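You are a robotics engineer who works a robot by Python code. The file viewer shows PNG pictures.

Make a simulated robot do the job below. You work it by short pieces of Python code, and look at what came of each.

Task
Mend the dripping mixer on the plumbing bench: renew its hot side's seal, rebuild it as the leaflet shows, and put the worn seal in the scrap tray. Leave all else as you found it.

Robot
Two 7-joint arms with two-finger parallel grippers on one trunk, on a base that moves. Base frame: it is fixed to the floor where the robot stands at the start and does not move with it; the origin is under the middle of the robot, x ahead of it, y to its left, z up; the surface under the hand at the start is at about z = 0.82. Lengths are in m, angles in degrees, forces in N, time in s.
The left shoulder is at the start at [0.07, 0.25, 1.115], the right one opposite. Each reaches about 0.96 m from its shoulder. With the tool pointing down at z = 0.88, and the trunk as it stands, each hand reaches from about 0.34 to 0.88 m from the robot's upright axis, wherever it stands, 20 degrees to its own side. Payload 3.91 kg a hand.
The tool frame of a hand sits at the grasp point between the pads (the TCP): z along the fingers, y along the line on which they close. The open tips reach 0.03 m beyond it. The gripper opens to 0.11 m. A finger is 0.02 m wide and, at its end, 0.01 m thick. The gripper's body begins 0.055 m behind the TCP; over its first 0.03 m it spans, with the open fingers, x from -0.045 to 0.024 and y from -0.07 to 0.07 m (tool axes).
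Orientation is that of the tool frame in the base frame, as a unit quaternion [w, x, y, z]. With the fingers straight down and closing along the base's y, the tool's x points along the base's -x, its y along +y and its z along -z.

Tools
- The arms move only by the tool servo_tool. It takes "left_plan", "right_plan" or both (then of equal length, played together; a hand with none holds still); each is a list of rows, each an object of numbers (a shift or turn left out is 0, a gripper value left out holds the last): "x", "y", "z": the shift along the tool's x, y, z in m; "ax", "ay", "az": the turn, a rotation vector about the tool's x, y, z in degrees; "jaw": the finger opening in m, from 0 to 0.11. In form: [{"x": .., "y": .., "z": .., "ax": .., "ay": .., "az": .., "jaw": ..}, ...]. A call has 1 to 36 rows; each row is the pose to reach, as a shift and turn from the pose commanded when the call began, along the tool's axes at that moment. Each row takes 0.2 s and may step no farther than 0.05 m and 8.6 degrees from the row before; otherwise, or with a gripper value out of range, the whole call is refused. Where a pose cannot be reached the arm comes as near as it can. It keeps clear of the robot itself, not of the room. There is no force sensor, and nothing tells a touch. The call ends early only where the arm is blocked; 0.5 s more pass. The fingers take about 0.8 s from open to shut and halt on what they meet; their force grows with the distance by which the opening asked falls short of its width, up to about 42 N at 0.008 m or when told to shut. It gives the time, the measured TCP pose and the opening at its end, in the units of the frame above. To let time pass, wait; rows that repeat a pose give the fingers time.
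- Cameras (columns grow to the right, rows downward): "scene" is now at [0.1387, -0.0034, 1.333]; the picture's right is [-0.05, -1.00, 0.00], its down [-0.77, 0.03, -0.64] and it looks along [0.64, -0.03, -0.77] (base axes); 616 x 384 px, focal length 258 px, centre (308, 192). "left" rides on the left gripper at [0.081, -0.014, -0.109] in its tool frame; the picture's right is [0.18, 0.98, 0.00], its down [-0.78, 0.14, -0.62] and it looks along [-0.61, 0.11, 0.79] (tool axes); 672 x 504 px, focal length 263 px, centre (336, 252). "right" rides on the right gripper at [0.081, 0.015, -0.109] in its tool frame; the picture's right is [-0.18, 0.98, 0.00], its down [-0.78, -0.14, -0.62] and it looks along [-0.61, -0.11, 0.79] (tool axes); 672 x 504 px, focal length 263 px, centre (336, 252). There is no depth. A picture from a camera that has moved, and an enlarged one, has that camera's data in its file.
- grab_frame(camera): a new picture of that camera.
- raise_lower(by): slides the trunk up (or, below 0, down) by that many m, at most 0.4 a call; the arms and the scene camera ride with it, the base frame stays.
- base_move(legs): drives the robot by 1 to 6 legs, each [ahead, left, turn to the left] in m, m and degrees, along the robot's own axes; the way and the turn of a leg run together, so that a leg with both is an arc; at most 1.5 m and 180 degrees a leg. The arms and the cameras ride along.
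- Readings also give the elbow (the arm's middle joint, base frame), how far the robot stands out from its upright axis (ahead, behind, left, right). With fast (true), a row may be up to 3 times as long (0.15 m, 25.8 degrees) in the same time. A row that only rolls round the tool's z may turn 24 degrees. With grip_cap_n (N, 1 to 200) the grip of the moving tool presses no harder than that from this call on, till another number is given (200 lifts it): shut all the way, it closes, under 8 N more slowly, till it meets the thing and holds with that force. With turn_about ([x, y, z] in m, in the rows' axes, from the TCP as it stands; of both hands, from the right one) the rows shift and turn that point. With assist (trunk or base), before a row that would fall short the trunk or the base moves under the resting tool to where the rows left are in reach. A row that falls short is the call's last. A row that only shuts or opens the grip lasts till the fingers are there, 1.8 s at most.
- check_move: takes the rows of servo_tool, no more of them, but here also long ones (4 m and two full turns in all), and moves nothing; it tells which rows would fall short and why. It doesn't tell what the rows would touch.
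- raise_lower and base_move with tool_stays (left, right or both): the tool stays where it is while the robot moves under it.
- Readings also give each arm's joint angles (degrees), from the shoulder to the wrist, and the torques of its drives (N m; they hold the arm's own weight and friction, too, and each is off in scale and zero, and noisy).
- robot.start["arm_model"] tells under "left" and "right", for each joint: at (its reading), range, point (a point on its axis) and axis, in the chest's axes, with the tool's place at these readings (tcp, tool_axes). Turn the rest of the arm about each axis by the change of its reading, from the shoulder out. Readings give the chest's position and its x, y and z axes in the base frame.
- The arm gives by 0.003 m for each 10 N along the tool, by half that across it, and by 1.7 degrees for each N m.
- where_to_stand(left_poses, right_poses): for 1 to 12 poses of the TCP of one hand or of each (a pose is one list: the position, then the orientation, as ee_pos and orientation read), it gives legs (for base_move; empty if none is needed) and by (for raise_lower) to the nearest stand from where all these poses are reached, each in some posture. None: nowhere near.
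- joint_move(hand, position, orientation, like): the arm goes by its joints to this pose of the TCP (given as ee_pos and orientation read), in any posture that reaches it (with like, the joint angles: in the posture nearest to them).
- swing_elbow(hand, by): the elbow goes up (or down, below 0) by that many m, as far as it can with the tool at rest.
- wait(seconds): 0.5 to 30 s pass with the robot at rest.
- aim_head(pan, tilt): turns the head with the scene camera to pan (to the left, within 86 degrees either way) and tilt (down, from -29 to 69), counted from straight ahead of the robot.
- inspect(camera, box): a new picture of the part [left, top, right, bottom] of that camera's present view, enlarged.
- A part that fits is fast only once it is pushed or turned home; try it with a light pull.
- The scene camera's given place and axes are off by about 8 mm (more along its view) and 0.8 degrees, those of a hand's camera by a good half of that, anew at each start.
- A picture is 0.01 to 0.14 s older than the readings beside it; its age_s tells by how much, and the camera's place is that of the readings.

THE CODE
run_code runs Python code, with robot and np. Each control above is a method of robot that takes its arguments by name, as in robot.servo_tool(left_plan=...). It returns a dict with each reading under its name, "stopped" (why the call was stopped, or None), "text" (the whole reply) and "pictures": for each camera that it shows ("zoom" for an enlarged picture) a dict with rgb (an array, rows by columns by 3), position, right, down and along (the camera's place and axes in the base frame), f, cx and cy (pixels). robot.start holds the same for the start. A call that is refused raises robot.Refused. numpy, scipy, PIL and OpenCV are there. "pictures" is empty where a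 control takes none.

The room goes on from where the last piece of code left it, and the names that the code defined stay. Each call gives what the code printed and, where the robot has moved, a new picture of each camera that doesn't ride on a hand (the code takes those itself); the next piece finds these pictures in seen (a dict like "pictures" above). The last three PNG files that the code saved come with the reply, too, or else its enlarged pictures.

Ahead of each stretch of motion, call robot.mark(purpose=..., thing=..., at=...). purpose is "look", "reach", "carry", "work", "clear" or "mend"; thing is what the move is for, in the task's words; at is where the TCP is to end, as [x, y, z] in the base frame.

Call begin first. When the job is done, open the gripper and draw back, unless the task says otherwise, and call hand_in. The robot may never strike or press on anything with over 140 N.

Request:
begin()

```text
The code runs in /workdir/runs/start0.
clock: 0.0
left_ee_pos: [0.5266, 0.2403, 1.0623]
left_orientation: [-0.001, 0.0, 1.0, -0.001]
left_grip_width: 0.1099
left_joint angles: [84.0, 46.8, -60.1, 110.4, 95.1, -115.2, 63.7]
left_joint torques: [23.67, 0.4, 9.61, -0.35, 0.1, 0.03, -0.25]
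left_elbow: [0.3558, 0.5288, 1.0979]
right_ee_pos: [0.4799, -0.1439, 1.07]
right_orientation: [-0.001, -0.001, 1.0, 0.0]
right_grip_width: 0.1098
right_joint angles: [86.1, 35.9, -61.1, 115.8, -80.9, 115.2, -98.9]
right_joint torques: [20.74, -1.72, 10.28, -1.12, 0.08, 0.31, 0.32]
right_elbow: [0.4042, -0.4726, 1.1037]
trunk travel left (down, up): [-0.55, 0.39]
robot x, y, heading: [0.0011, 0.001, -0.0]
stands out: [0.58, 0.29, 0.613, 0.552]
chest position: [0.0045, 0.0008, 1.1142]
chest axes: [[1.0, 0.0, -0.0039], [0.0, 1.0, -0.0003], [0.0039, 0.0003, 1.0]]
head pan, tilt: [-2.6, 50.2]
at 0 s; pictures: scene
```

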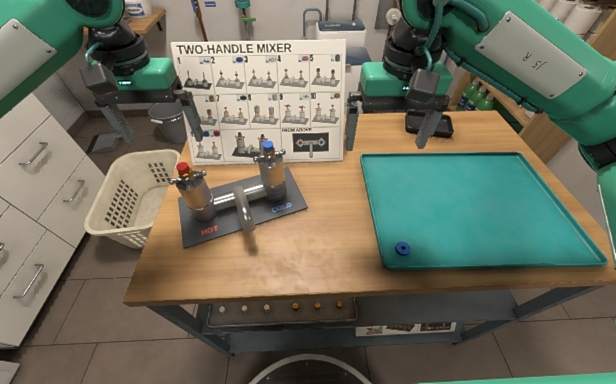

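```python
from PIL import Image
import json
def save(p,name,scale=1):
    im=Image.fromarray(p['rgb'].astype(np.uint8))
    if scale!=1: im=im.resize((int(im.width*scale),int(im.height*scale)),Image.LANCZOS)
    im.save(name)
r=robot.inspect(camera='scene',box=[165,35,355,170])
print(r['text']); p=r['pictures']['zoom']; print(p['rgb'].shape)
save(p,'leaf.png')
r=robot.inspect(camera='scene',box=[160,130,320,260]); save(r['pictures']['zoom'],'mixer.png')
print(robot.start.keys())
print(robot.start['arm_model'])
```

```text
2.84 times; it has an f, cx and cy of its own
(384, 616, 3)
dict_keys(['stopped', 'text', 'clock', 'left_ee_pos', 'left_orientation', 'left_grip_width', 'left_joint angles', 'left_joint torques', 'left_elbow', 'right_ee_pos', 'right_orientation', 'right_grip_width', 'right_joint angles', 'right_joint torques', 'right_elbow', 'trunk travel left (down, up)', 'robot x, y, heading', 'stands out', 'chest position', 'chest axes', 'head pan, tilt', 'pictures', 'arm_model'])
{'left': {'at': [84.03, 46.77, -60.15, 110.41, 95.09, -115.22, 63.68], 'range': [[-66.0, 170.0], [-23.0, 147.0], [-147.0, 147.0], [2.0, 144.0], [-164.0, 164.0], [-115.0, 115.0], [-172.0, 172.0]], 'point': [[0.0656, 0.174, 0.0007], [0.0656, 0.2496, 0.0007], [0.1474, 0.3371, -0.0075], [0.3518, 0.5292, -0.018], [0.4165, 0.4427, 0.0344], [0.5167, 0.2386, 0.1423], [0.5171, 0.2387, 0.0873]], 'axis': [[0.0, -1.0, -0.0003], [0.1001, -0.0003, 0.995], [-0.6815, -0.7286, 0.0683], [0.274, -0.3406, -0.8994], [-0.3984, 0.811, -0.4285], [-0.8962, -0.4436, -0.0063], [-0.0068, -0.0005, 1.0]], 'slides': [False, False, False, False, False, False, False], 'tcp': [0.518, 0.2387, -0.0477], 'tool_axes': [[-1.0, -0.0002, -0.0068], [-0.0002, 1.0, 0.0005], [0.0068, 0.0005, -1.0]]}, 'right': {'at': [86.14, 35.93, -61.13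, 115.8, -80.93, 115.2, -98.93], 'range': [[-66.0, 170.0], [-23.0, 147.0], [-147.0, 147.0], [2.0, 144.0], [-164.0, 164.0], [-115.0, 115.0], [-172.0, 172.0]], 'point': [[0.0656, -0.1748, 0.0005], [0.0656, -0.2504, 0.0005], [0.1626, -0.3208, -0.0057], [0.3997, -0.4709, -0.0111], [0.4353, -0.3695, 0.0424], [0.4699, -0.1447, 0.1499], [0.4703, -0.1446, 0.0949]], 'axis': [[0.0, -1.0, -0.0003], [-0.0634, 0.0003, -0.998], [0.8081, -0.5868, -0.0516], [-0.2272, -0.3912, 0.8918], [0.1377, 0.8937, 0.4271], [-0.9878, 0.1554, -0.0068], [0.0069, 0.0003, -1.0]], 'slides': [False, False, False, False, False, False, False], 'tcp': [0.4712, -0.1446, -0.0401], 'tool_axes': [[-1.0, 0.0002, -0.0069], [0.0002, 1.0, 0.0003], [0.0069, 0.0003, -1.0]]}}
at 0 s; pictures: leaf.png, mixer.png
```

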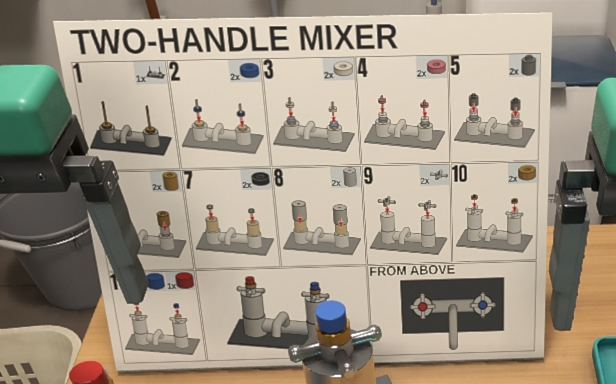

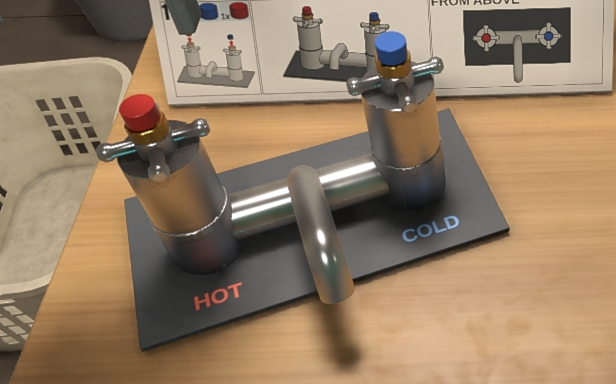

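```python
def zoom(cam,box,name=None):
    r=robot.inspect(camera=cam,box=box); p=r['pictures']['zoom']
    if name: save(p,name)
    return p
def grab(cam,name=None,scale=1):
    r=robot.grab_frame(camera=cam); p=r['pictures'][cam]
    if name: save(p,name,scale)
    return p
ims=[]
for b in ([172,50,264,107],[255,50,347,107],[180,90,272,147],[255,88,347,145]):
    ims.append(zoom('scene',b)['rgb'])
big=np.vstack([np.hstack(ims[:2]),np.hstack(ims[2:])]); Image.fromarray(big).save('leaf.png')
L0=grab('left','l.png',1.5); R0=grab('right','r.png',1.5)
S0=grab('scene')
print({k:v for k,v in L0.items() if k!='rgb'})
print({k:v for k,v in S0.items() if k!='rgb'})
```

```text
{'position': array([0.4472, 0.2253, 1.1708]), 'right': array([-1.790e-01,  9.839e-01, -9.000e-04]), 'down': array([0.7757, 0.1417, 0.6149]), 'along': array([ 0.6052,  0.1094, -0.7886]), 'f': 263.3, 'cx': 336.0, 'cy': 252.0, 'age_s': 0.027}
{'position': array([ 0.1387, -0.0034,  1.333 ]), 'right': array([-4.56e-02, -9.99e-01,  5.00e-04]), 'down': array([-0.7697,  0.0348, -0.6374]), 'along': array([ 0.6368, -0.0295, -0.7705]), 'f': 258.1, 'cx': 308.0, 'cy': 192.0, 'age_s': 0.028}
at 0 s; pictures: leaf.png, l.png, r.png
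```

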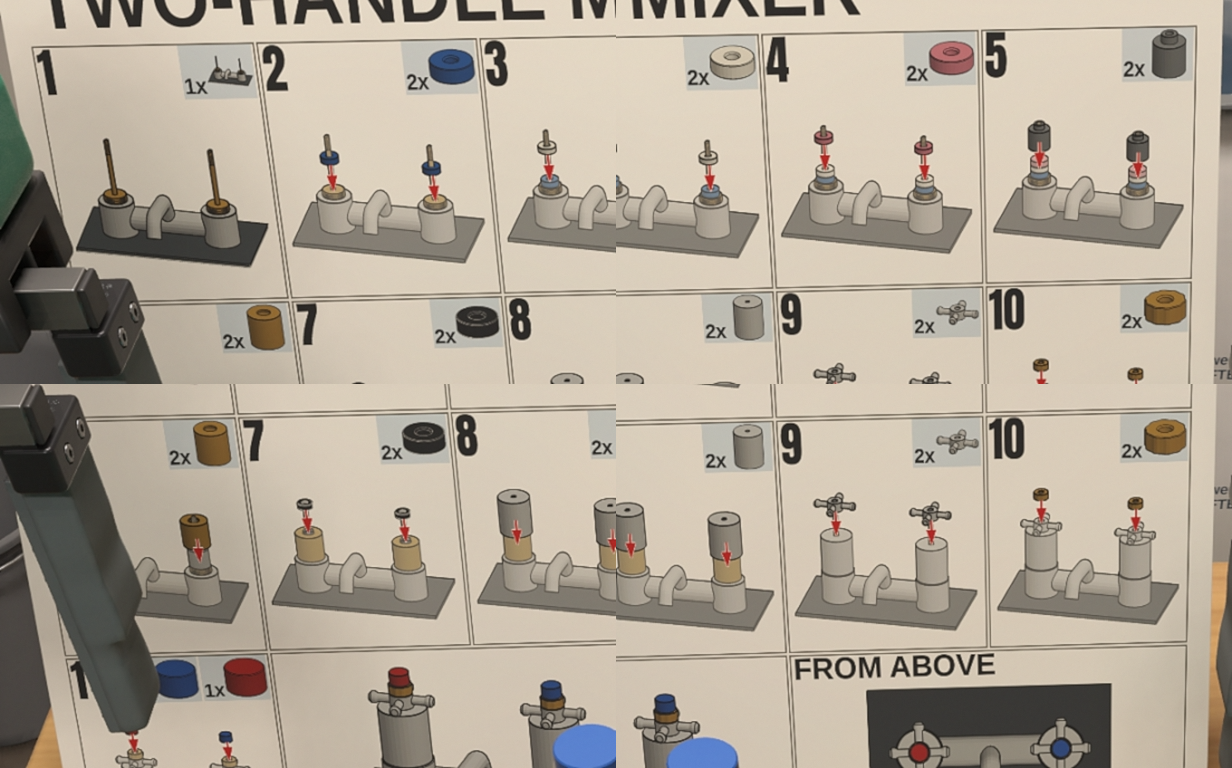

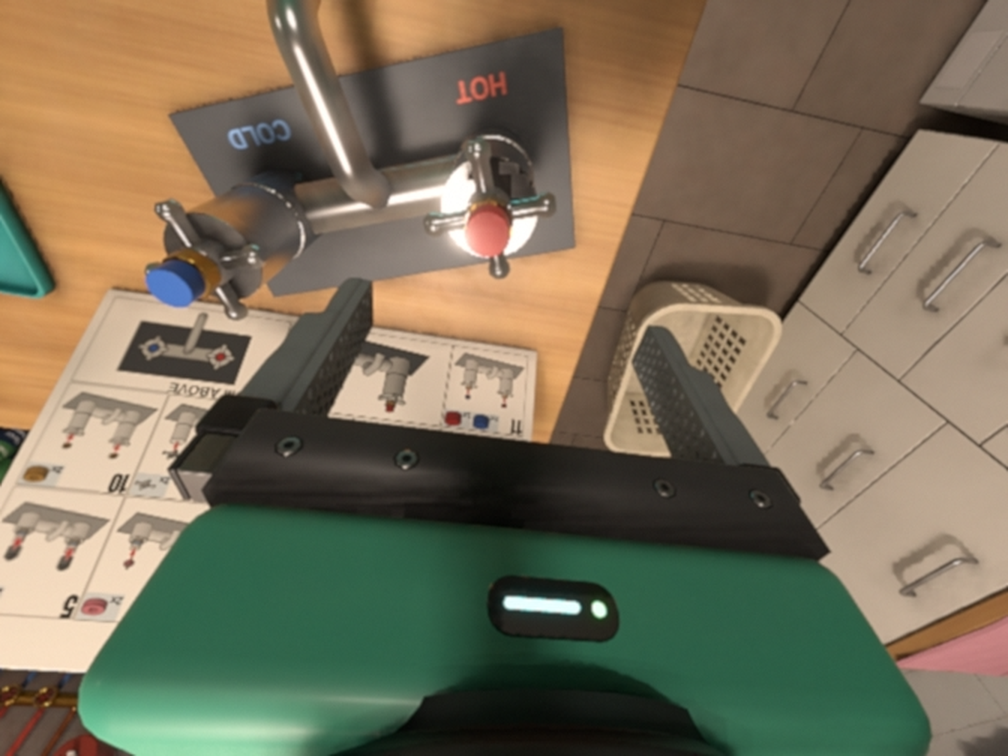

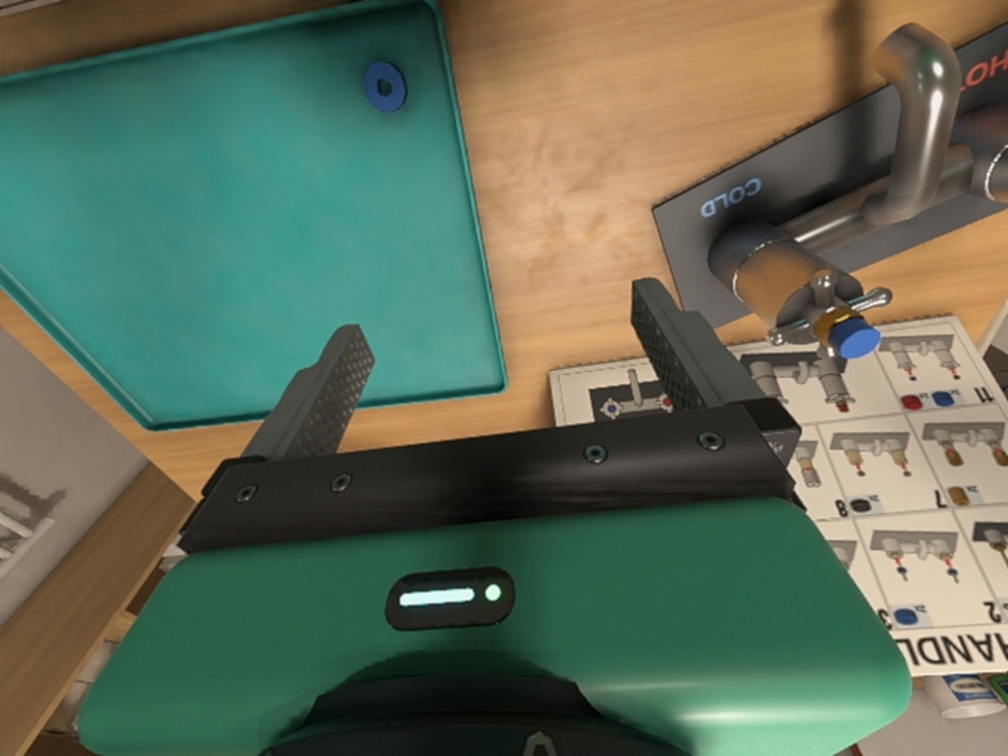

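```python
ims=[]
for c,b in (('scene',[160,150,250,230]),('scene',[385,100,475,150]),('scene',[370,225,440,270]),('scene',[190,120,340,170])):
    ims.append(zoom(c,b)['rgb'])
print([i.shape for i in ims])
big=np.vstack([np.hstack(ims[:2]),np.hstack(ims[2:])]); Image.fromarray(big).save('a.png')
ims=[]
for c,b in (('left',[270,80,390,200]),('left',[80,110,210,220]),('right',[210,20,300,90]),('right',[460,130,610,250])):
    ims.append(zoom(c,b)['rgb'])
big=np.vstack([np.hstack(ims[:2]),np.hstack(ims[2:])]); Image.fromarray(big).save('b.png')
```

```text
[(384, 616, 3), (384, 616, 3), (384, 616, 3), (384, 616, 3)]
at 0 s; pictures: a.png, b.png
```

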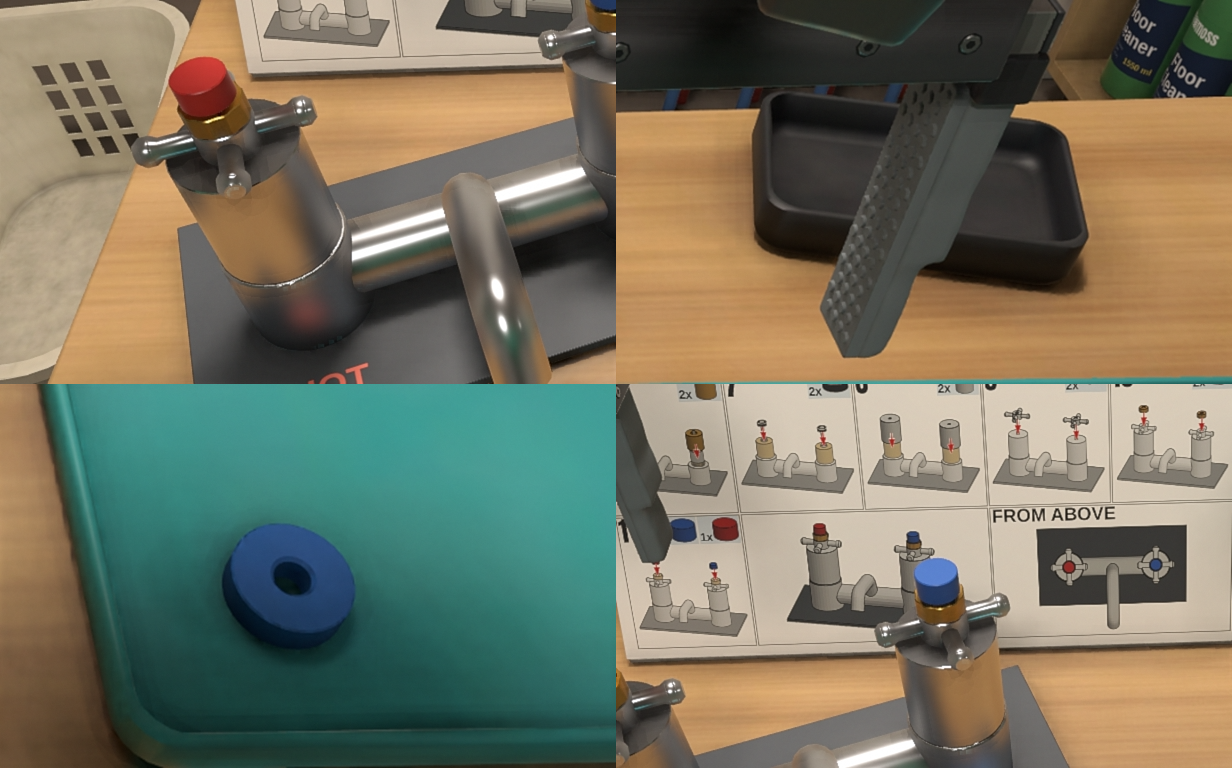

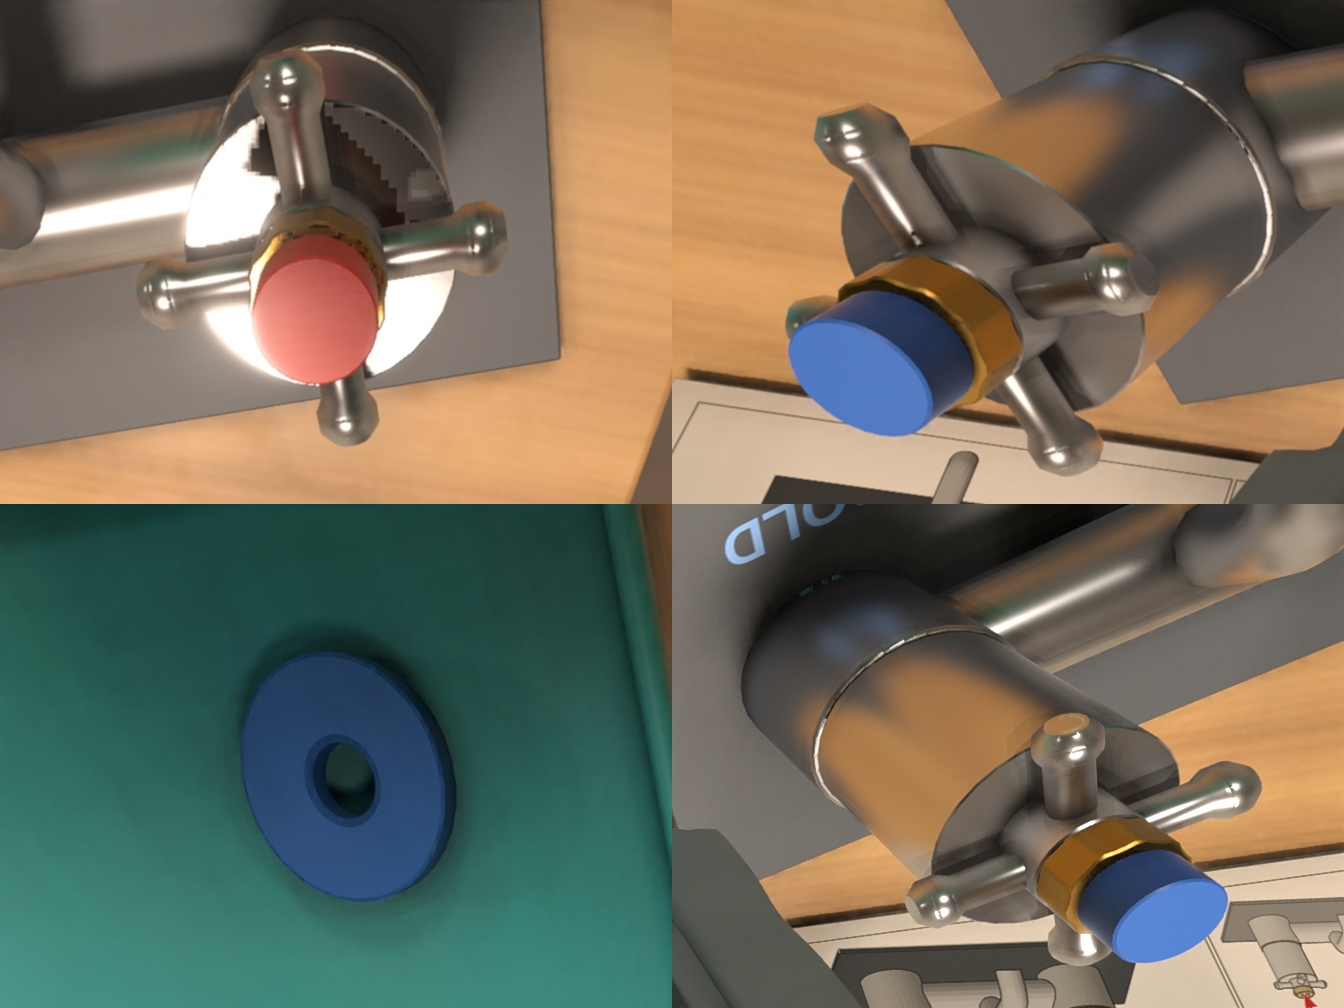

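```python
import cv2
from scipy.spatial.transform import Rotation as Rot
from scipy.optimize import least_squares
np.set_printoptions(precision=4,suppress=True)
def ray(p,u,v):
    d=np.array(p['along'])+np.array(p['right'])*(u-p['cx'])/p['f']+np.array(p['down'])*(v-p['cy'])/p['f']
    return np.array(p['position']),d/np.linalg.norm(d)
def proj(p,X):
    X=np.atleast_2d(X)-np.array(p['position'])
    z=X@np.array(p['along'])
    return np.stack([p['cx']+p['f']*(X@np.array(p['right']))/z,p['cy']+p['f']*(X@np.array(p['down']))/z],1).squeeze()
def onz(p,u,v,z):
    o,d=ray(p,u,v); return o+d*(z-o[2])/d[2]
def tri(obs):
    A=np.zeros((3,3));b=np.zeros(3)
    rs=[ray(*o) for o in obs]
    for o,d in rs:
        M=np.eye(3)-np.outer(d,d);A+=M;b+=M@o
    X=np.linalg.solve(A,b)
    return X,np.array([np.linalg.norm(np.cross(X-o,d)) for o,d in rs])
Zs=zoom('scene',[160,150,250,230]); Zl=zoom('left',[270,80,390,200]); Zl2=zoom('left',[80,110,210,220]); Zr=zoom('right',[460,130,610,250]); Zs2=zoom('scene',[190,120,340,170])
Zs3=zoom('scene',[370,225,440,270]); Zr3=zoom('right',[210,20,300,90])
print({k:v for k,v in Zs.items() if k!='rgb'})
print('red',tri([(Zs,200,78),(Zl,315,320)]))
print('blue',tri([(Zs2,937-616,572-384),(Zl2,861-672,378),(Zr,1170-672,920-504)]))
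print('seal',tri([(Zs3,292,578-384),(Zr3,343,780-504)]))
# plate corners
print('pl near-left',tri([(S0,183.5,247.5),(L0,562/1.5,28/1.5)]))
print('pl far-left',tri([(S0,178,198),(L0,574/1.5,247/1.5)]))
print('pl near-right',tri([(S0,307.5,207.5),(L0,170/1.5,114/1.5),(R0,652/1.5,208/1.5)]))
print('pl far-right',tri([(S0,288,168),(L0,273/1.5,295/1.5)]))
print('tray far-left',tri([(S0,360,154),(R0,506/1.5,390/1.5),(L0,50/1.5,295/1.5)]))
for n,uv in dict(tnl=(384,269),tnr=(612,265),tfr=(521,153),tfl=(360,154)).items(): print(n,onz(S0,*uv,0.835))
for n,uv in dict(bl=(405,131),br=(453,137),bfl=(406,110),bfr=(450,114)).items(): print(n,onz(S0,*uv,0.84))
for n,uv in dict(nl=(124,302),fr=(497,111),leafL=(192,166),leafR=(343,161)).items(): print(n,onz(S0,*uv,0.82))
```

```text
{'position': array([ 0.1387, -0.0034,  1.333 ]), 'right': array([-0.0456, -0.999 ,  0.0005]), 'down': array([-0.7697,  0.0348, -0.6374]), 'along': array([ 0.6368, -0.0295, -0.7705]), 'f': 1238.7, 'cx': 802.4, 'cy': 201.6, 'age_s': 0.028}
red (array([0.5125, 0.2278, 0.9729]), array([0.001, 0.001]))
blue (array([0.5709, 0.0629, 0.9728]), array([0.002 , 0.001 , 0.0021]))
seal (array([ 0.3914, -0.2186,  0.8281]), array([0.0017, 0.0017]))
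pl near-left (array([0.4188, 0.2587, 0.8168]), array([0.0007, 0.0007]))
pl far-left (array([0.5606, 0.3093, 0.8162]), array([0.0007, 0.0007]))
pl near-right (array([ 0.5172, -0.0193,  0.8127]), array([0.0013, 0.0012, 0.0023]))
pl far-right (array([0.6631, 0.0296, 0.8089]), array([0.0001, 0.0001]))
tray far-left (array([ 0.6972, -0.1815,  0.8175]), array([0.0041, 0.0037, 0.0012]))
tnl [ 0.3428 -0.1658  0.835 ]
tnr [ 0.3302 -0.6304  0.835 ]
tfr [ 0.6675 -0.6384  0.835 ]
tfl [ 0.6841 -0.177   0.835 ]
bl [ 0.7764 -0.3321  0.84  ]
br [ 0.7411 -0.4682  0.84  ]
bfl [ 0.8889 -0.368   0.84  ]
bfr [ 0.8594 -0.5067  0.84  ]
nl [0.3066 0.3398 0.82  ]
fr [ 0.899 -0.698  0.82 ]
leafL [0.6723 0.2986 0.82  ]
leafR [ 0.6733 -0.1285  0.82  ]
at 0 s; pictures: 023_zoom.png, 024_zoom.png, 025_zoom.png
```

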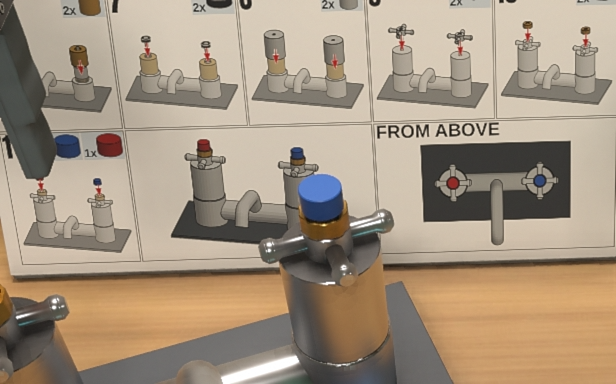

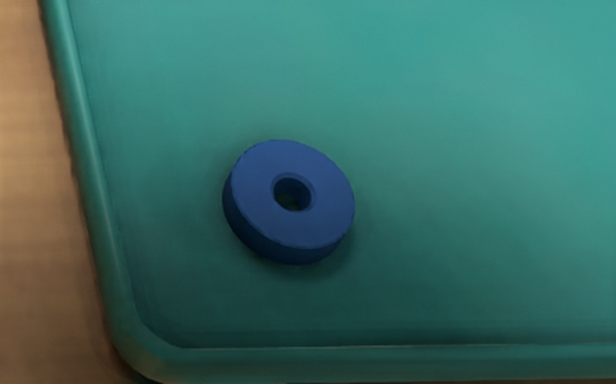

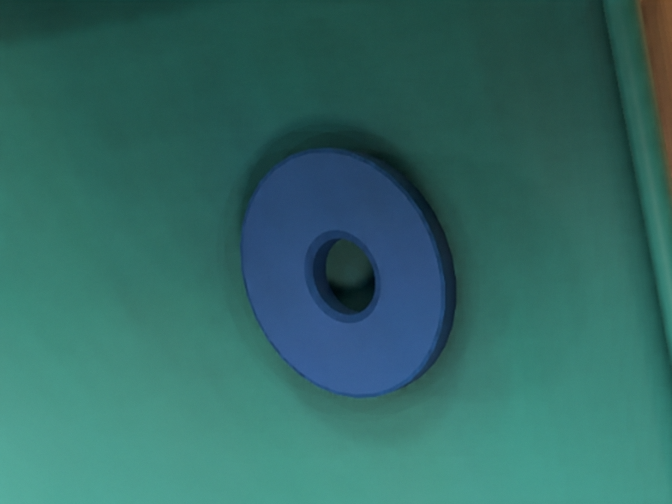

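```python
def sheet(ims,cols,name):
    h,w=ims[0].shape[:2]
    ims=list(ims)
    while len(ims)%cols: ims.append(np.zeros_like(ims[0]))
    Image.fromarray(np.vstack([np.hstack(ims[i:i+cols]) for i in range(0,len(ims),cols)]).astype(np.uint8)).save(name)
ims=[]
for b in ([175,55,250,97],[240,53,315,95],[275,53,350,95],[190,93,265,133],[240,92,315,132],[275,91,350,131]):
    ims.append(zoom('scene',b)['rgb'])
sheet(ims,2,'a.png')
ims=[zoom('left',b)['rgb'] for b in ([0,250,130,340],[0,320,130,420],[220,215,370,300],[60,190,200,290])]
ims=[i[::-1,::-1] for i in ims]
sheet(ims,2,'b.png')
ims=[zoom('right',b)['rgb'] for b in ([530,210,660,290],[530,270,672,350],[540,330,672,430],[470,210,600,290])]
ims=[i[::-1,::-1] for i in ims]
sheet(ims,2,'c.png')
```

```text
at 0 s; pictures: a.png, b.png, c.png
```

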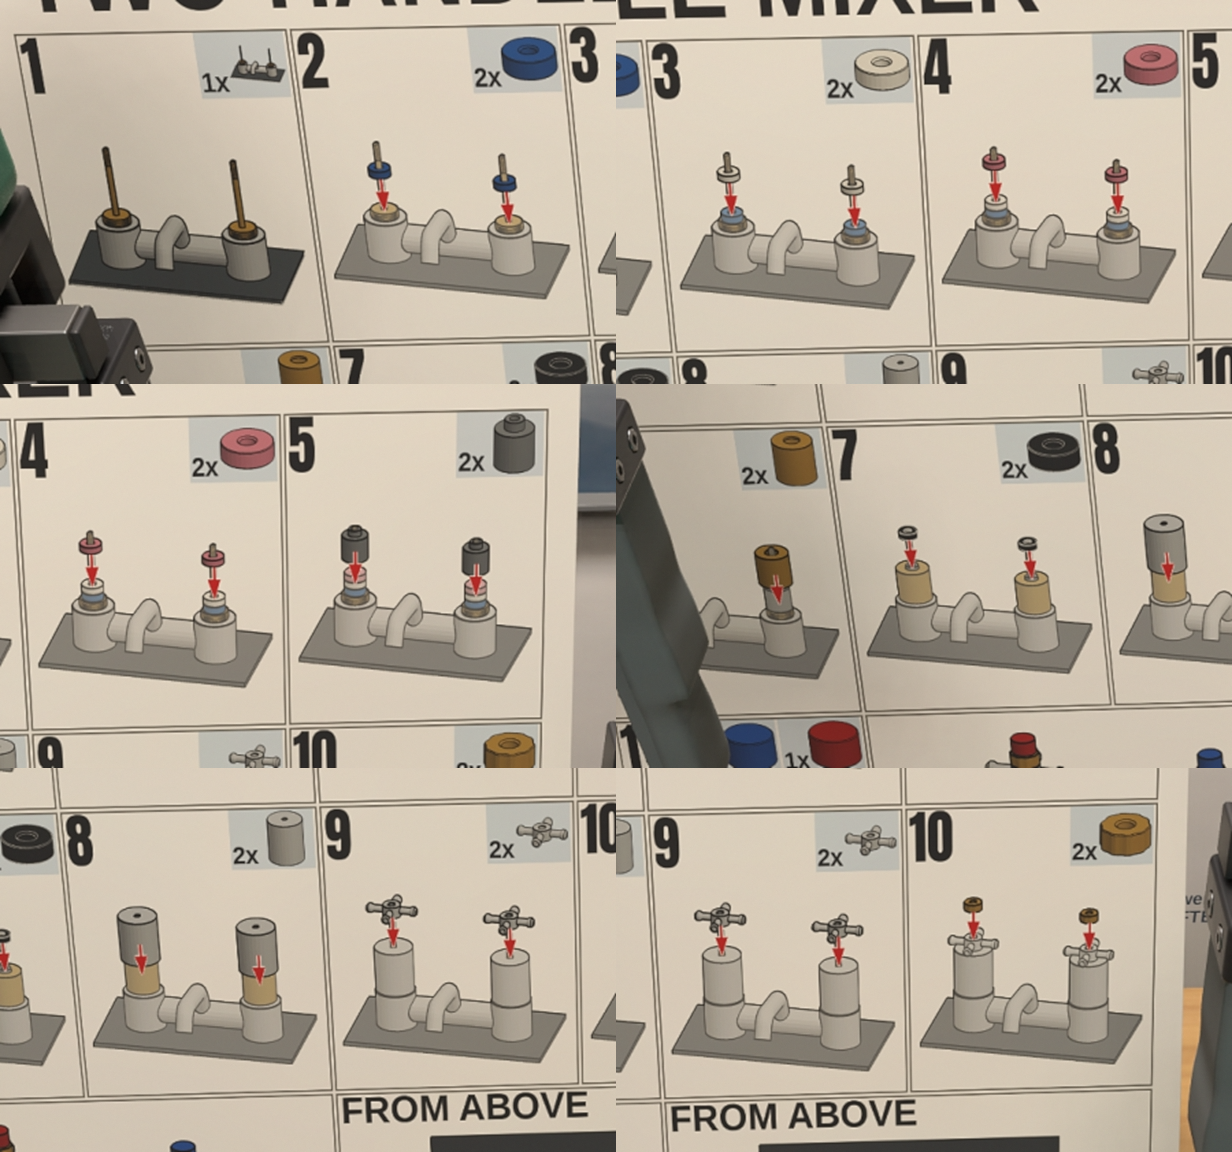

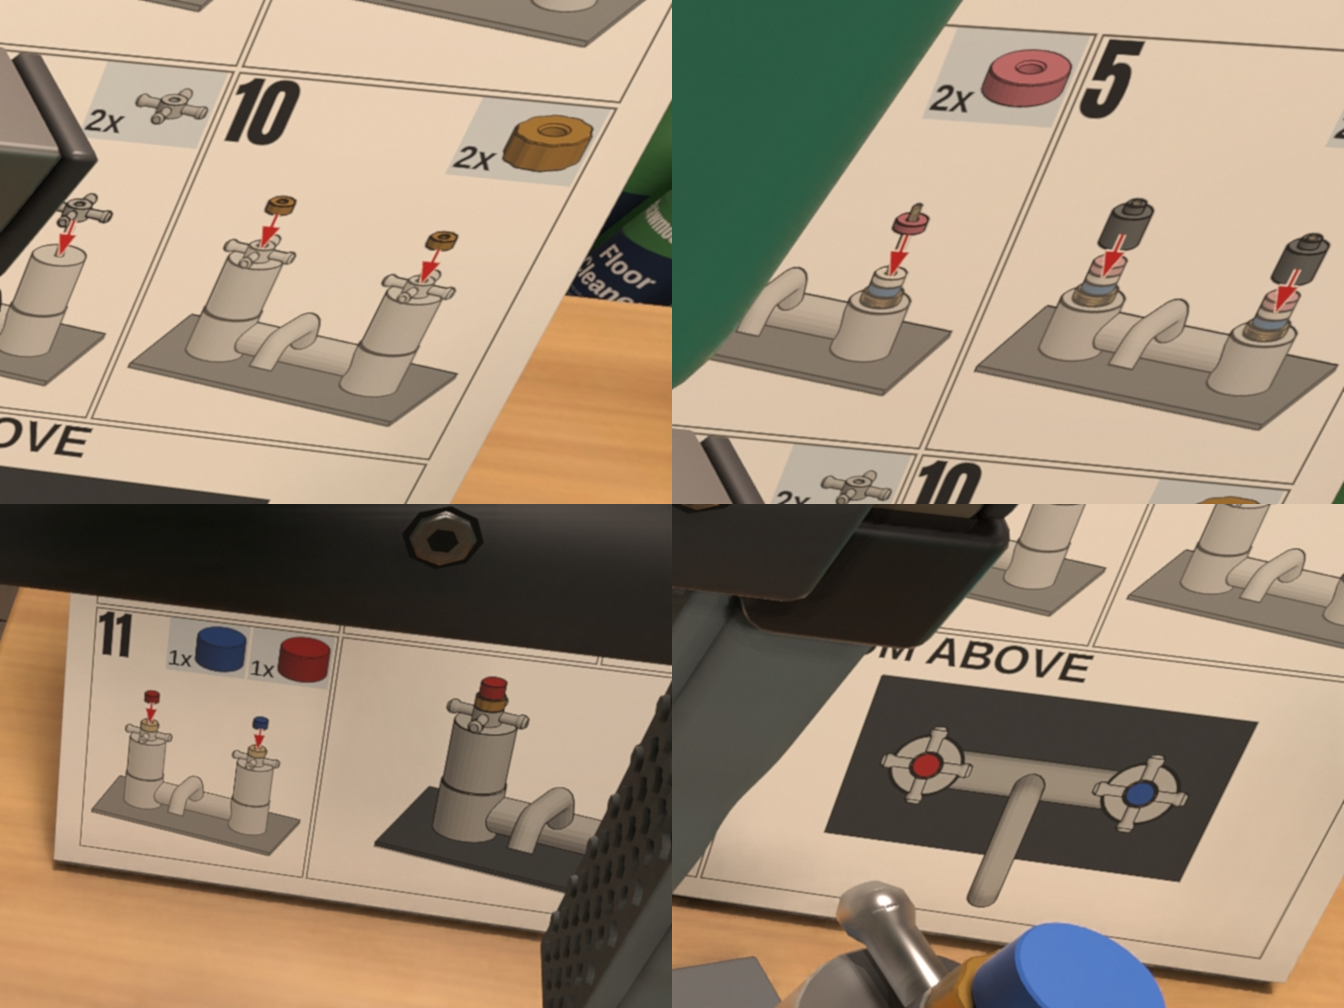

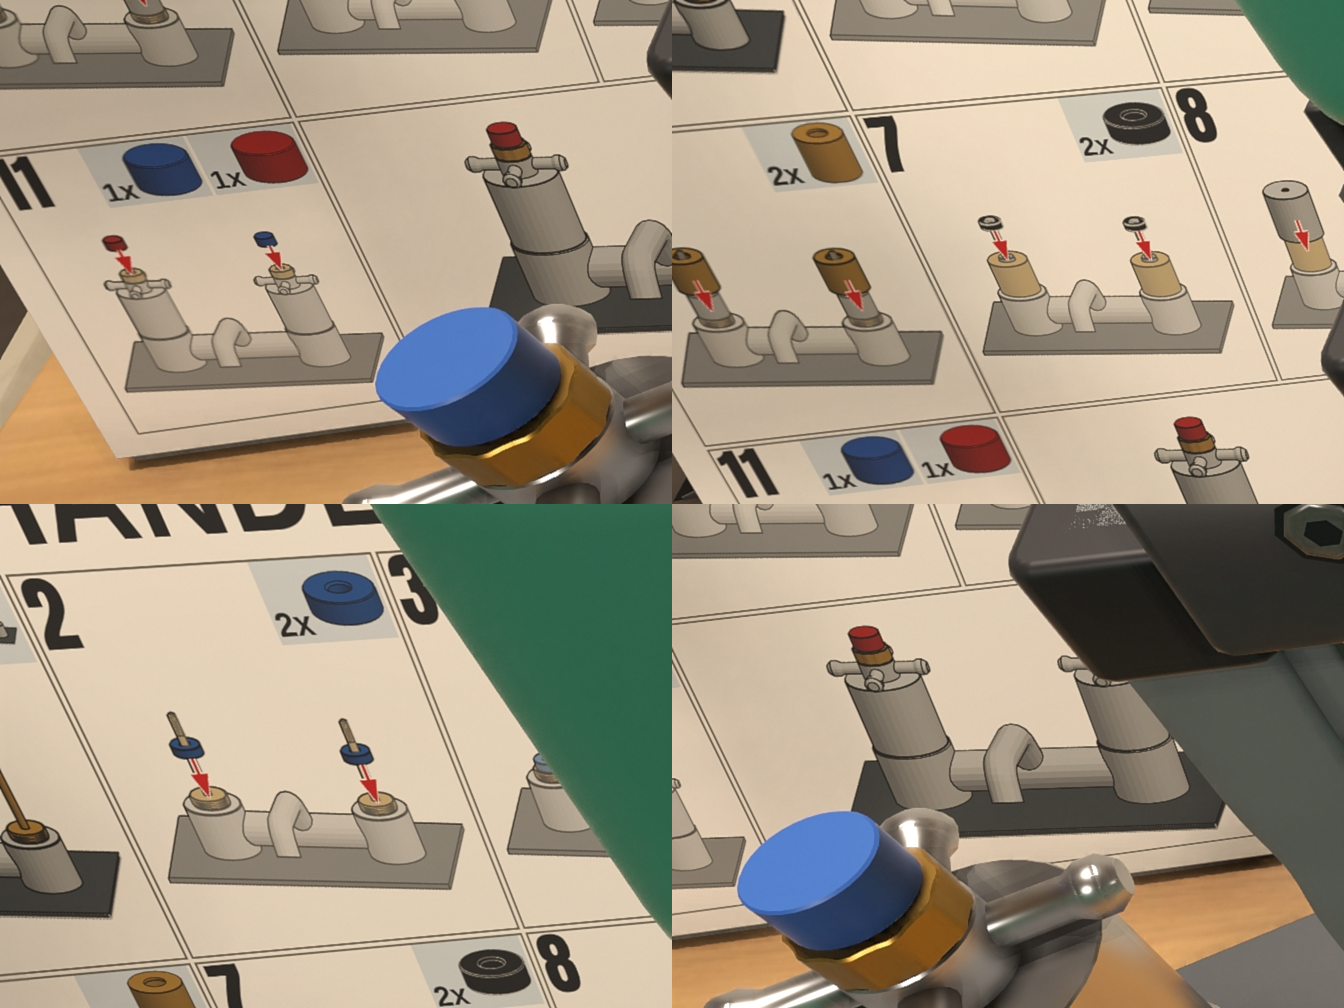

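```python
def circ(c,r,n=72):
    t=np.linspace(0,2*np.pi,n+1); return np.array(c)+np.stack([r*np.cos(t),r*np.sin(t),0*t],1)
def draw(p,curves=(),pts=(),col=(0,255,0),img=None):
    im=np.ascontiguousarray(p['rgb'].astype(np.uint8)).copy() if img is None else img
    for c in curves:
        q=proj(p,c); cv2.polylines(im,[np.round(q*16).astype(np.int32)],False,col,1,cv2.LINE_AA,4)
    for X in pts:
        q=proj(p,X); cv2.drawMarker(im,(int(round(q[0])),int(round(q[1]))),(255,0,255),cv2.MARKER_CROSS,10,1)
    return im
def fit_rz(p,uv,xy):
    # horizontal circle about known axis: radius and height from edge pixels
    def res(a): return [np.linalg.norm(onz(p,u,v,a[1])[:2]-xy)-a[0] for u,v in uv]
    s=least_squares(res,[0.02,0.92]); return s.x,np.abs(s.fun).max()
C=np.array([0.5709,0.0629])
for nm,p,uv in [('cap top',Zl2,[(117,355),(140,323),(200,330),(255,375),(255,420),(220,435),(160,415)]),
   ('shroud top',Zl2,[(170,220),(190,170),(250,146),(330,170),(400,225),(460,305),(472,360),(440,402)]),
   ('shroud bot',Zl2,[(378,70),(430,58),(500,85),(570,150),(598,230),(560,292)]),
   ('cap top r',Zr,[(440,430),(470,392),(530,374),(556,395),(520,440),(470,459)]),
   ('shroud top r',Zr,[(262,385),(275,320),(330,262),(410,225),(480,232),(506,270),(310,416)]),
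   ('shroud bot r',Zr,[(165,300),(143,260),(160,200),(220,148),(280,125),(322,132)]),
   ('body bot r',Zr,[(72,180),(80,130),(130,85),(190,67)])]:
    print(nm,fit_rz(p,uv,C))
print('seal',[onz(Zr3,u,v,0.8281) for u,v in [(242,250),(444,290),(330,150),(365,396),(315,275),(375,285),(340,238),(350,313)]])
# handle arm tips (hot)
for uv in [(138,292),(507,238),(290,52),(348,445)]: print(onz(Zl,*uv,0.94))
print('ball',tri([(Zs,146,152),(Zl,482,240)]),tri([(Zs,303,110),(Zl,164,292)]),tri([(Zs,233,182),(Zl,288,88)]))
print('leaflet top',tri([(S0,345,40),(L0,0,670/1.5)]))
```

```text
cap top (array([0.0114, 0.9725]), np.float64(0.001593485605387147))
shroud top (array([0.0276, 0.9327]), np.float64(0.0024826817842898523))
shroud bot (array([0.0293, 0.8686]), np.float64(0.0007626597147996975))
cap top r (array([0.0113, 0.971 ]), np.float64(0.0014346932777125326))
shroud top r (array([0.0278, 0.9299]), np.float64(0.0021431492023868924))
shroud bot r (array([0.029 , 0.8658]), np.float64(0.00171944713969727))
body bot r (array([0.2589, 1.179 ]), np.float64(5.129230373768223e-14))
seal [array([ 0.3863, -0.2306,  0.8281]), array([ 0.3962, -0.2027,  0.8281]), array([ 0.3776, -0.2135,  0.8281]), array([ 0.4067, -0.219 ,  0.8281]), array([ 0.3911, -0.221 ,  0.8281]), array([ 0.3938, -0.2127,  0.8281]), array([ 0.3875, -0.2158,  0.8281]), array([ 0.3964, -0.2176,  0.8281])]
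[0.5234 0.1929 0.94  ]
[0.4999 0.2639 0.94  ]
[0.4763 0.2174 0.94  ]
[0.5482 0.2405 0.94  ]
ball (array([0.501 , 0.2584, 0.9423]), array([0.0006, 0.0006])) (array([0.5226, 0.1975, 0.9419]), array([0.001, 0.001])) (array([0.482 , 0.2174, 0.9426]), array([0.0007, 0.0007]))
leaflet top (array([ 0.9432, -0.145 ,  1.0468]), array([0.0068, 0.0068]))
at 0 s; pictures: none, as the robot has not moved
```

```python
import time
def q2R(q): return Rot.from_quat([q[1],q[2],q[3],q[0]]).as_matrix()
def R2q(R):
    x,y,z,w=Rot.from_matrix(R).as_quat(); return [float(w),float(x),float(y),float(z)]
RD=np.diag([-1.,1,-1])
def Rz(a): return Rot.from_euler('z',a,degrees=True).as_matrix()
def Ry(a): return Rot.from_euler('y',a,degrees=True).as_matrix()
def ori(yaw=0,tilt=0): return Rz(yaw)@Ry(-tilt)@RD   # tilt>0: fingers point forward
r=robot.grab_frame(camera='right'); print(r.keys()); print(r['text'])
st=robot.start
print(st['right_ee_pos'],st['right_orientation'])
pR=np.array(st['right_ee_pos']);RR=q2R(st['right_orientation'])
ims=[]
for b in ([190,200,290,275],[390,170,490,245]):
    z=zoom('right',b)
    cv=[]
    for s in (1,-1):
        cv.append(np.array([pR+RR@np.array(v) for v in [(-.01,s*.055,-0.03),(-.01,s*.055,.03),(.01,s*.055,.03),(.01,s*.055,-0.03)]]))
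    ims.append(draw(z,cv))
sheet(ims,2,'a.png')
def row(p0,R0,p,R,jaw=None):
    d=R0.T@(np.array(p)-p0); a=np.degrees(Rot.from_matrix(R0.T@R).as_rotvec())
    o=dict(x=float(d[0]),y=float(d[1]),z=float(d[2]),ax=float(a[0]),ay=float(a[1]),az=float(a[2]))
    if jaw is not None:o['jaw']=float(jaw)
    return o
for tgt in [([0.5125,0.228,1.05],ori(0)),([0.5125,0.228,0.91],ori(30)),([0.8,-0.42,0.9],ori(0)),([0.39,-0.22,0.85],ori(0))]:
    c=robot.check_move(right_plan=[row(pR,RR,*tgt)]); print(tgt[0],c['text'])
```

```text
dict_keys(['stopped', 'text', 'taken', 'pictures'])
taken
[0.4799, -0.1439, 1.07] [-0.001, -0.001, 1.0, 0.0]
[0.5125, 0.228, 1.05] right hand would fall short: row 1 (row 1: the arm would meet the other arm; short by 0.068 m and 0.0 degrees; the last pose is in reach with the trunk moved by 0.25 m; with assist the robot looks for a place from which the rows are in reach)
[0.5125, 0.228, 0.91] right hand would fall short: row 1 (row 1: the arm would meet the other arm; short by 0.109 m and 8.0 degrees; the last pose is in reach with the trunk moved by 0.1 m; with assist the robot looks for a place from which the rows are in reach)
[0.8, -0.42, 0.9] right hand would fall short: row 1 (row 1: joint 7 at its end (1 is at the shoulder); short by 0.011 m and 0.0 degrees; another posture of the arm reaches the last pose; with assist the robot looks for a place from which the rows are in reach)
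[0.39, -0.22, 0.85] every row is in reach
at 0 s; pictures: scene, a.png
```

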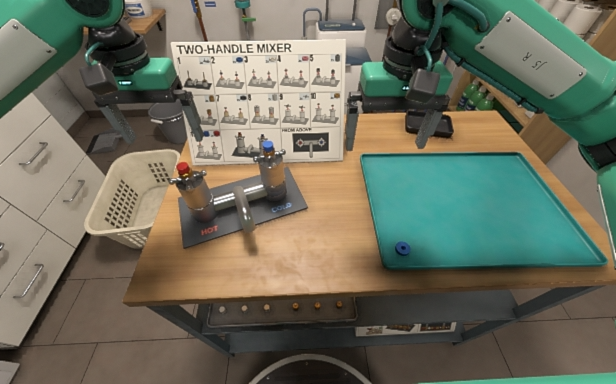

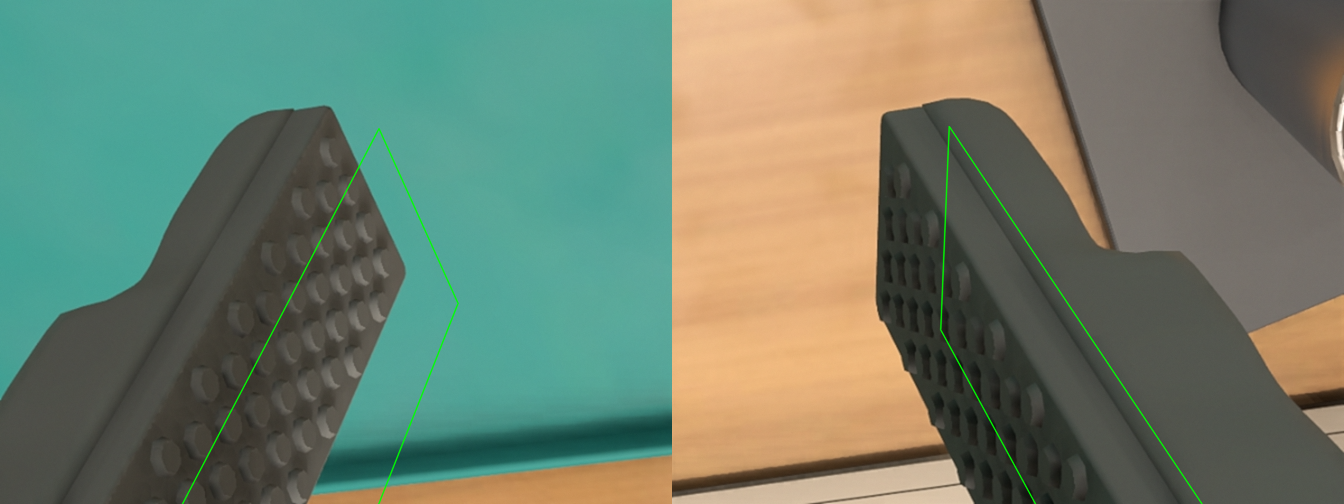

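```python
AM=robot.start['arm_model']
def fk(h,q,chest=np.array([0.0045,0.0008,1.1142]),full=False):
    m=AM[h]; T=np.eye(4); pts=[]
    for i in range(7):
        a=np.array(m['axis'][i]);a/=np.linalg.norm(a);p=np.array(m['point'][i])
        pts.append(T[:3,:3]@p+T[:3,3]+chest)
        R=Rot.from_rotvec(a*np.radians(q[i]-m['at'][i])).as_matrix()
        M=np.eye(4);M[:3,:3]=R;M[:3,3]=p-R@p; T=T@M
    p=T[:3,:3]@np.array(m['tcp'])+T[:3,3]+chest; R=T[:3,:3]@np.array(m['tool_axes']).T
    return (p,R,pts) if full else (p,R)
def ik(h,p,R,q0,dz=0,w=0.0005,ez=None):
    rg=np.array(AM[h]['range']); ch=np.array([0.0045,0.0008,1.1142+dz]); q0=np.array(q0,float)
    def res(q):
        a,b,pts=fk(h,q,ch,True)
        r=list((a-p)*100)+list(Rot.from_matrix(b@R.T).as_rotvec()*20)+list((q-q0)*w)
        if ez is not None: r.append((pts[3][2]-ch[2]-ez)*10)
        return r
    s=least_squares(res,np.clip(q0,rg[:,0]+1e-3,rg[:,1]-1e-3),bounds=(rg[:,0],rg[:,1]))
    a,b,pts=fk(h,s.x,ch,True)
    return s.x.round(0),round(float(np.linalg.norm(a-p)),4),pts[3].round(2)
for h in ('right','left'):
  for dz in (0.1,0.2):
    print(h,dz)
    for p,R in [([0.5125,0.228,1.06],ori(0)),([0.5125,0.228,0.91],ori(0)),([0.39,-0.22,0.85],ori(0)),([0.6,-0.25,0.85],ori(0)),([0.5,-0.25,1.0],ori(0)),([0.8,-0.42,0.87],ori(0))]:
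        print('  ',p,*ik(h,np.array(p),R,AM[h]['at'],dz))
```

```text
right 0.1
   [0.5125, 0.228, 1.06] [ 85. -14. -78.  71. -99. 100. -96.] 0.0 [ 0.45 -0.13  1.19]
   [0.5125, 0.228, 0.91] [  73.  -14.  -87.   68. -108.   91.  -99.] 0.0 [ 0.44 -0.13  1.1 ]
   [0.39, -0.22, 0.85] [  55.   56.  -83.  129. -119.   86. -106.] 0.0 [ 0.27 -0.57  1.08]
   [0.6, -0.25, 0.85] [  64.   44.  -79.   93. -109.   84. -131.] 0.0 [ 0.34 -0.51  1.08]
   [0.5, -0.25, 1.0] [  70.   54.  -69.  118.  -99.   99. -119.] 0.0 [ 0.31 -0.56  1.13]
   [0.8, -0.42, 0.87] [  79.   29.  -94.   34.  -90.   75. -172.] 0.0091 [ 0.42 -0.42  1.14]
right 0.2
   [0.5125, 0.228, 1.06] [  77.  -14.  -84.   70. -105.   94.  -98.] 0.0 [ 0.44 -0.14  1.23]
   [0.5125, 0.228, 0.91] [  65.  -15.  -91.   60. -114.   83. -103.] 0.0 [ 0.42 -0.13  1.15]
   [0.39, -0.22, 0.85] [  48.   52.  -88.  120. -129.   76. -108.] 0.0 [ 0.26 -0.55  1.14]
   [0.6, -0.25, 0.85] [  58.   40.  -83.   85. -113.   74. -134.] 0.0 [ 0.34 -0.49  1.15]
   [0.5, -0.25, 1.0] [  63.   54.  -76.  115. -108.   89. -120.] 0.0 [ 0.3  -0.56  1.2 ]
   [0.8, -0.42, 0.87] [  71.   25.  -96.   28.  -90.   65. -172.] 0.019 [ 0.42 -0.4   1.2 ]
left 0.1
   [0.5125, 0.228, 1.06] [  74.   49.  -65.  116.   86. -106.   64.] 0.0 [0.34 0.54 1.15]
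   [0.5125, 0.228, 0.91] [ 62.  49. -73. 113.  72. -92.  61.] 0.0 [0.32 0.54 1.09]
   [0.39, -0.22, 0.85] [ 60. -12. -89.  85.  60. -94.  95.] 0.0 [0.41 0.15 1.02]
   [0.6, -0.25, 0.85] [ 71. -23. -90.  39.  74. -80.  63.] 0.0055 [0.41 0.08 1.1 ]
   [0.5, -0.25, 1.0] [ 78. -17. -80.  68.  75. -98.  84.] 0.0 [0.44 0.11 1.14]
   [0.8, -0.42, 0.87] [ 74. -23. -90.  31.  75. -49.  56.] 0.1609 [0.42 0.08 1.12]
left 0.2
   [0.5125, 0.228, 1.06] [ 66.  50. -71. 115.  76. -97.  62.] 0.0 [0.32 0.54 1.21]
   [0.5125, 0.228, 0.91] [ 55.  47. -78. 107.  64. -83.  59.] 0.0 [0.31 0.53 1.15]
   [0.39, -0.22, 0.85] [ 52. -12. -94.  76.  53. -86.  90.] 0.0 [0.38 0.15 1.08]
   [0.6, -0.25, 0.85] [ 62. -23. -90.  34.  66. -71.  60.] 0.0177 [0.39 0.08 1.15]
   [0.5, -0.25, 1.0] [ 70. -17. -85.  65.  68. -92.  81.] 0.0 [0.42 0.11 1.19]
   [0.8, -0.42, 0.87] [ 67. -23. -90.  29.  69. -43.  56.] 0.1811 [0.4  0.08 1.17]
at 0 s; pictures: none, as the robot has not moved
```

```python
SZ={'scene':(616,384),'left':(672,504),'right':(672,504)}
def hires(cam,k=3,rows=None):
    W,H=SZ[cam]; base=grab(cam); out=np.zeros((H*k,W*k,3),np.uint8)
    for j in (range(k) if rows is None else rows):
        for i in range(k):
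            z=zoom(cam,[W*i/k,H*j/k,W*(i+1)/k,H*(j+1)/k])
            s=z['f']/(base['f']*k)
            ox=z['cx']-(base['cx']*k-W*i); oy=z['cy']-(base['cy']*k-H*j)
            im=z['rgb']
            if abs(s-1)>1e-3 or abs(ox)>0.2 or abs(oy)>0.2:
                M=np.array([[s,0,z['cx']-s*(base['cx']*k-W*i)+0.5*s-0.5],[0,s,z['cy']-s*(base['cy']*k-H*j)+0.5*s-0.5]])
                im=cv2.warpAffine(im,M,(W,H),flags=cv2.INTER_LINEAR|cv2.WARP_INVERSE_MAP,borderMode=cv2.BORDER_REPLICATE)
            out[H*j:H*(j+1),W*i:W*(i+1)]=im
    p=dict(base);p['rgb']=out;p['f']=base['f']*k;p['cx']=base['cx']*k;p['cy']=base['cy']*k;p['cam']=cam
    return p
t=time.time()
VIEWS=[]
for c in ('right','left','scene'): VIEWS.append(hires(c,3))
print(time.time()-t)
def camR(p): return np.array([p['right'],p['down'],p['along']]).T
NOM={}
for h,v in (('right',VIEWS[0]),('left',VIEWS[1])):
    p0=np.array(st[h+'_ee_pos']);R0=q2R(st[h+'_orientation'])
    NOM[h]=(R0.T@(v['position']-p0),R0.T@camR(v)); print(h,NOM[h])
    print(repr(v['position'].tolist()),v['right'].tolist())
FZ=[zoom('right',b) for b in ([190,200,290,275],[390,170,490,245])]
FZL=[zoom('left',b) for b in ([190,170,290,245],[390,200,490,275])]
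sheet([z['rgb'] for z in FZL],2,'a.png')
pL=np.array(st['left_ee_pos']);RL=q2R(st['left_orientation'])
HP=np.array([0.5125,0.2278])
for yaw,tilt,d,z in [(-75,55,0.19,1.0),(-70,60,0.19,0.99),(-80,60,0.19,0.99)]:
    R=ori(yaw,tilt); p=np.array([*(HP-d*np.array([np.cos(np.radians(yaw)),np.sin(np.radians(yaw))])),z])
    Rc=R@NOM['left'][1]; cam=dict(position=p+R@NOM['left'][0],right=Rc[:,0],down=Rc[:,1],along=Rc[:,2],f=263.3,cx=336,cy=252)
    print(yaw,tilt,p,cam['position'],proj(cam,[[*HP,0.86],[*HP,0.97],[*HP,1.05]]).round(0).tolist(),ik('left',p,R,AM['left']['at'],0.1))
    print(robot.check_move(left_plan=[row(pL,RL,p-[0,0,0.1],R)])['text'])
print(onz(S0,85,240,0),onz(S0,0,345,0))
save(VIEWS[0],'b.png',0.6)
```

```text
19.254934787750244
right (array([ 0.0815,  0.0138, -0.1088]), array([[-0.1799, -0.7764, -0.6041],
       [ 0.9837, -0.1413, -0.1113],
       [ 0.001 , -0.6143,  0.7892]]))
[0.3986, -0.1303, 1.179] [0.1779, 0.9841, -0.0014]
left (array([ 0.0796, -0.0152, -0.1083]), array([[ 0.179 , -0.7745, -0.6068],
       [ 0.9839,  0.1405,  0.111 ],
       [-0.0007, -0.6167,  0.7872]]))
[0.4472, 0.2253, 1.1708] [-0.179, 0.9839, -0.0009]
-75 55 [0.4633 0.4113 1.    ] [0.4138 0.5372 0.9969] [[337.0, 125.0], [324.0, 216.0], [315.0, 280.0]] (array([ 68.,  92., -85., 109., 143., -54., -85.]), 0.0, array([0.08, 0.65, 1.21]))
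every row is in reach
-70 60 [0.4475 0.4063 0.99  ] [0.3875 0.5267 0.9752] [[339.0, 116.0], [325.0, 210.0], [315.0, 274.0]] (array([ 75.,  95., -97., 112., 150., -47., -91.]), 0.0, array([0.06, 0.65, 1.22]))
every row is in reach
-80 60 [0.4795 0.4149 0.99  ] [0.4413 0.5438 0.9752] [[339.0, 116.0], [325.0, 210.0], [315.0, 274.0]] (array([ 55.,  87., -74., 102., 150., -60., -94.]), 0.0, array([0.11, 0.65, 1.2 ]))
every row is in reach
[0.9376 1.2556 0.    ] [0.4113 1.3694 0.    ]
at 0 s; pictures: scene, a.png, b.png
```

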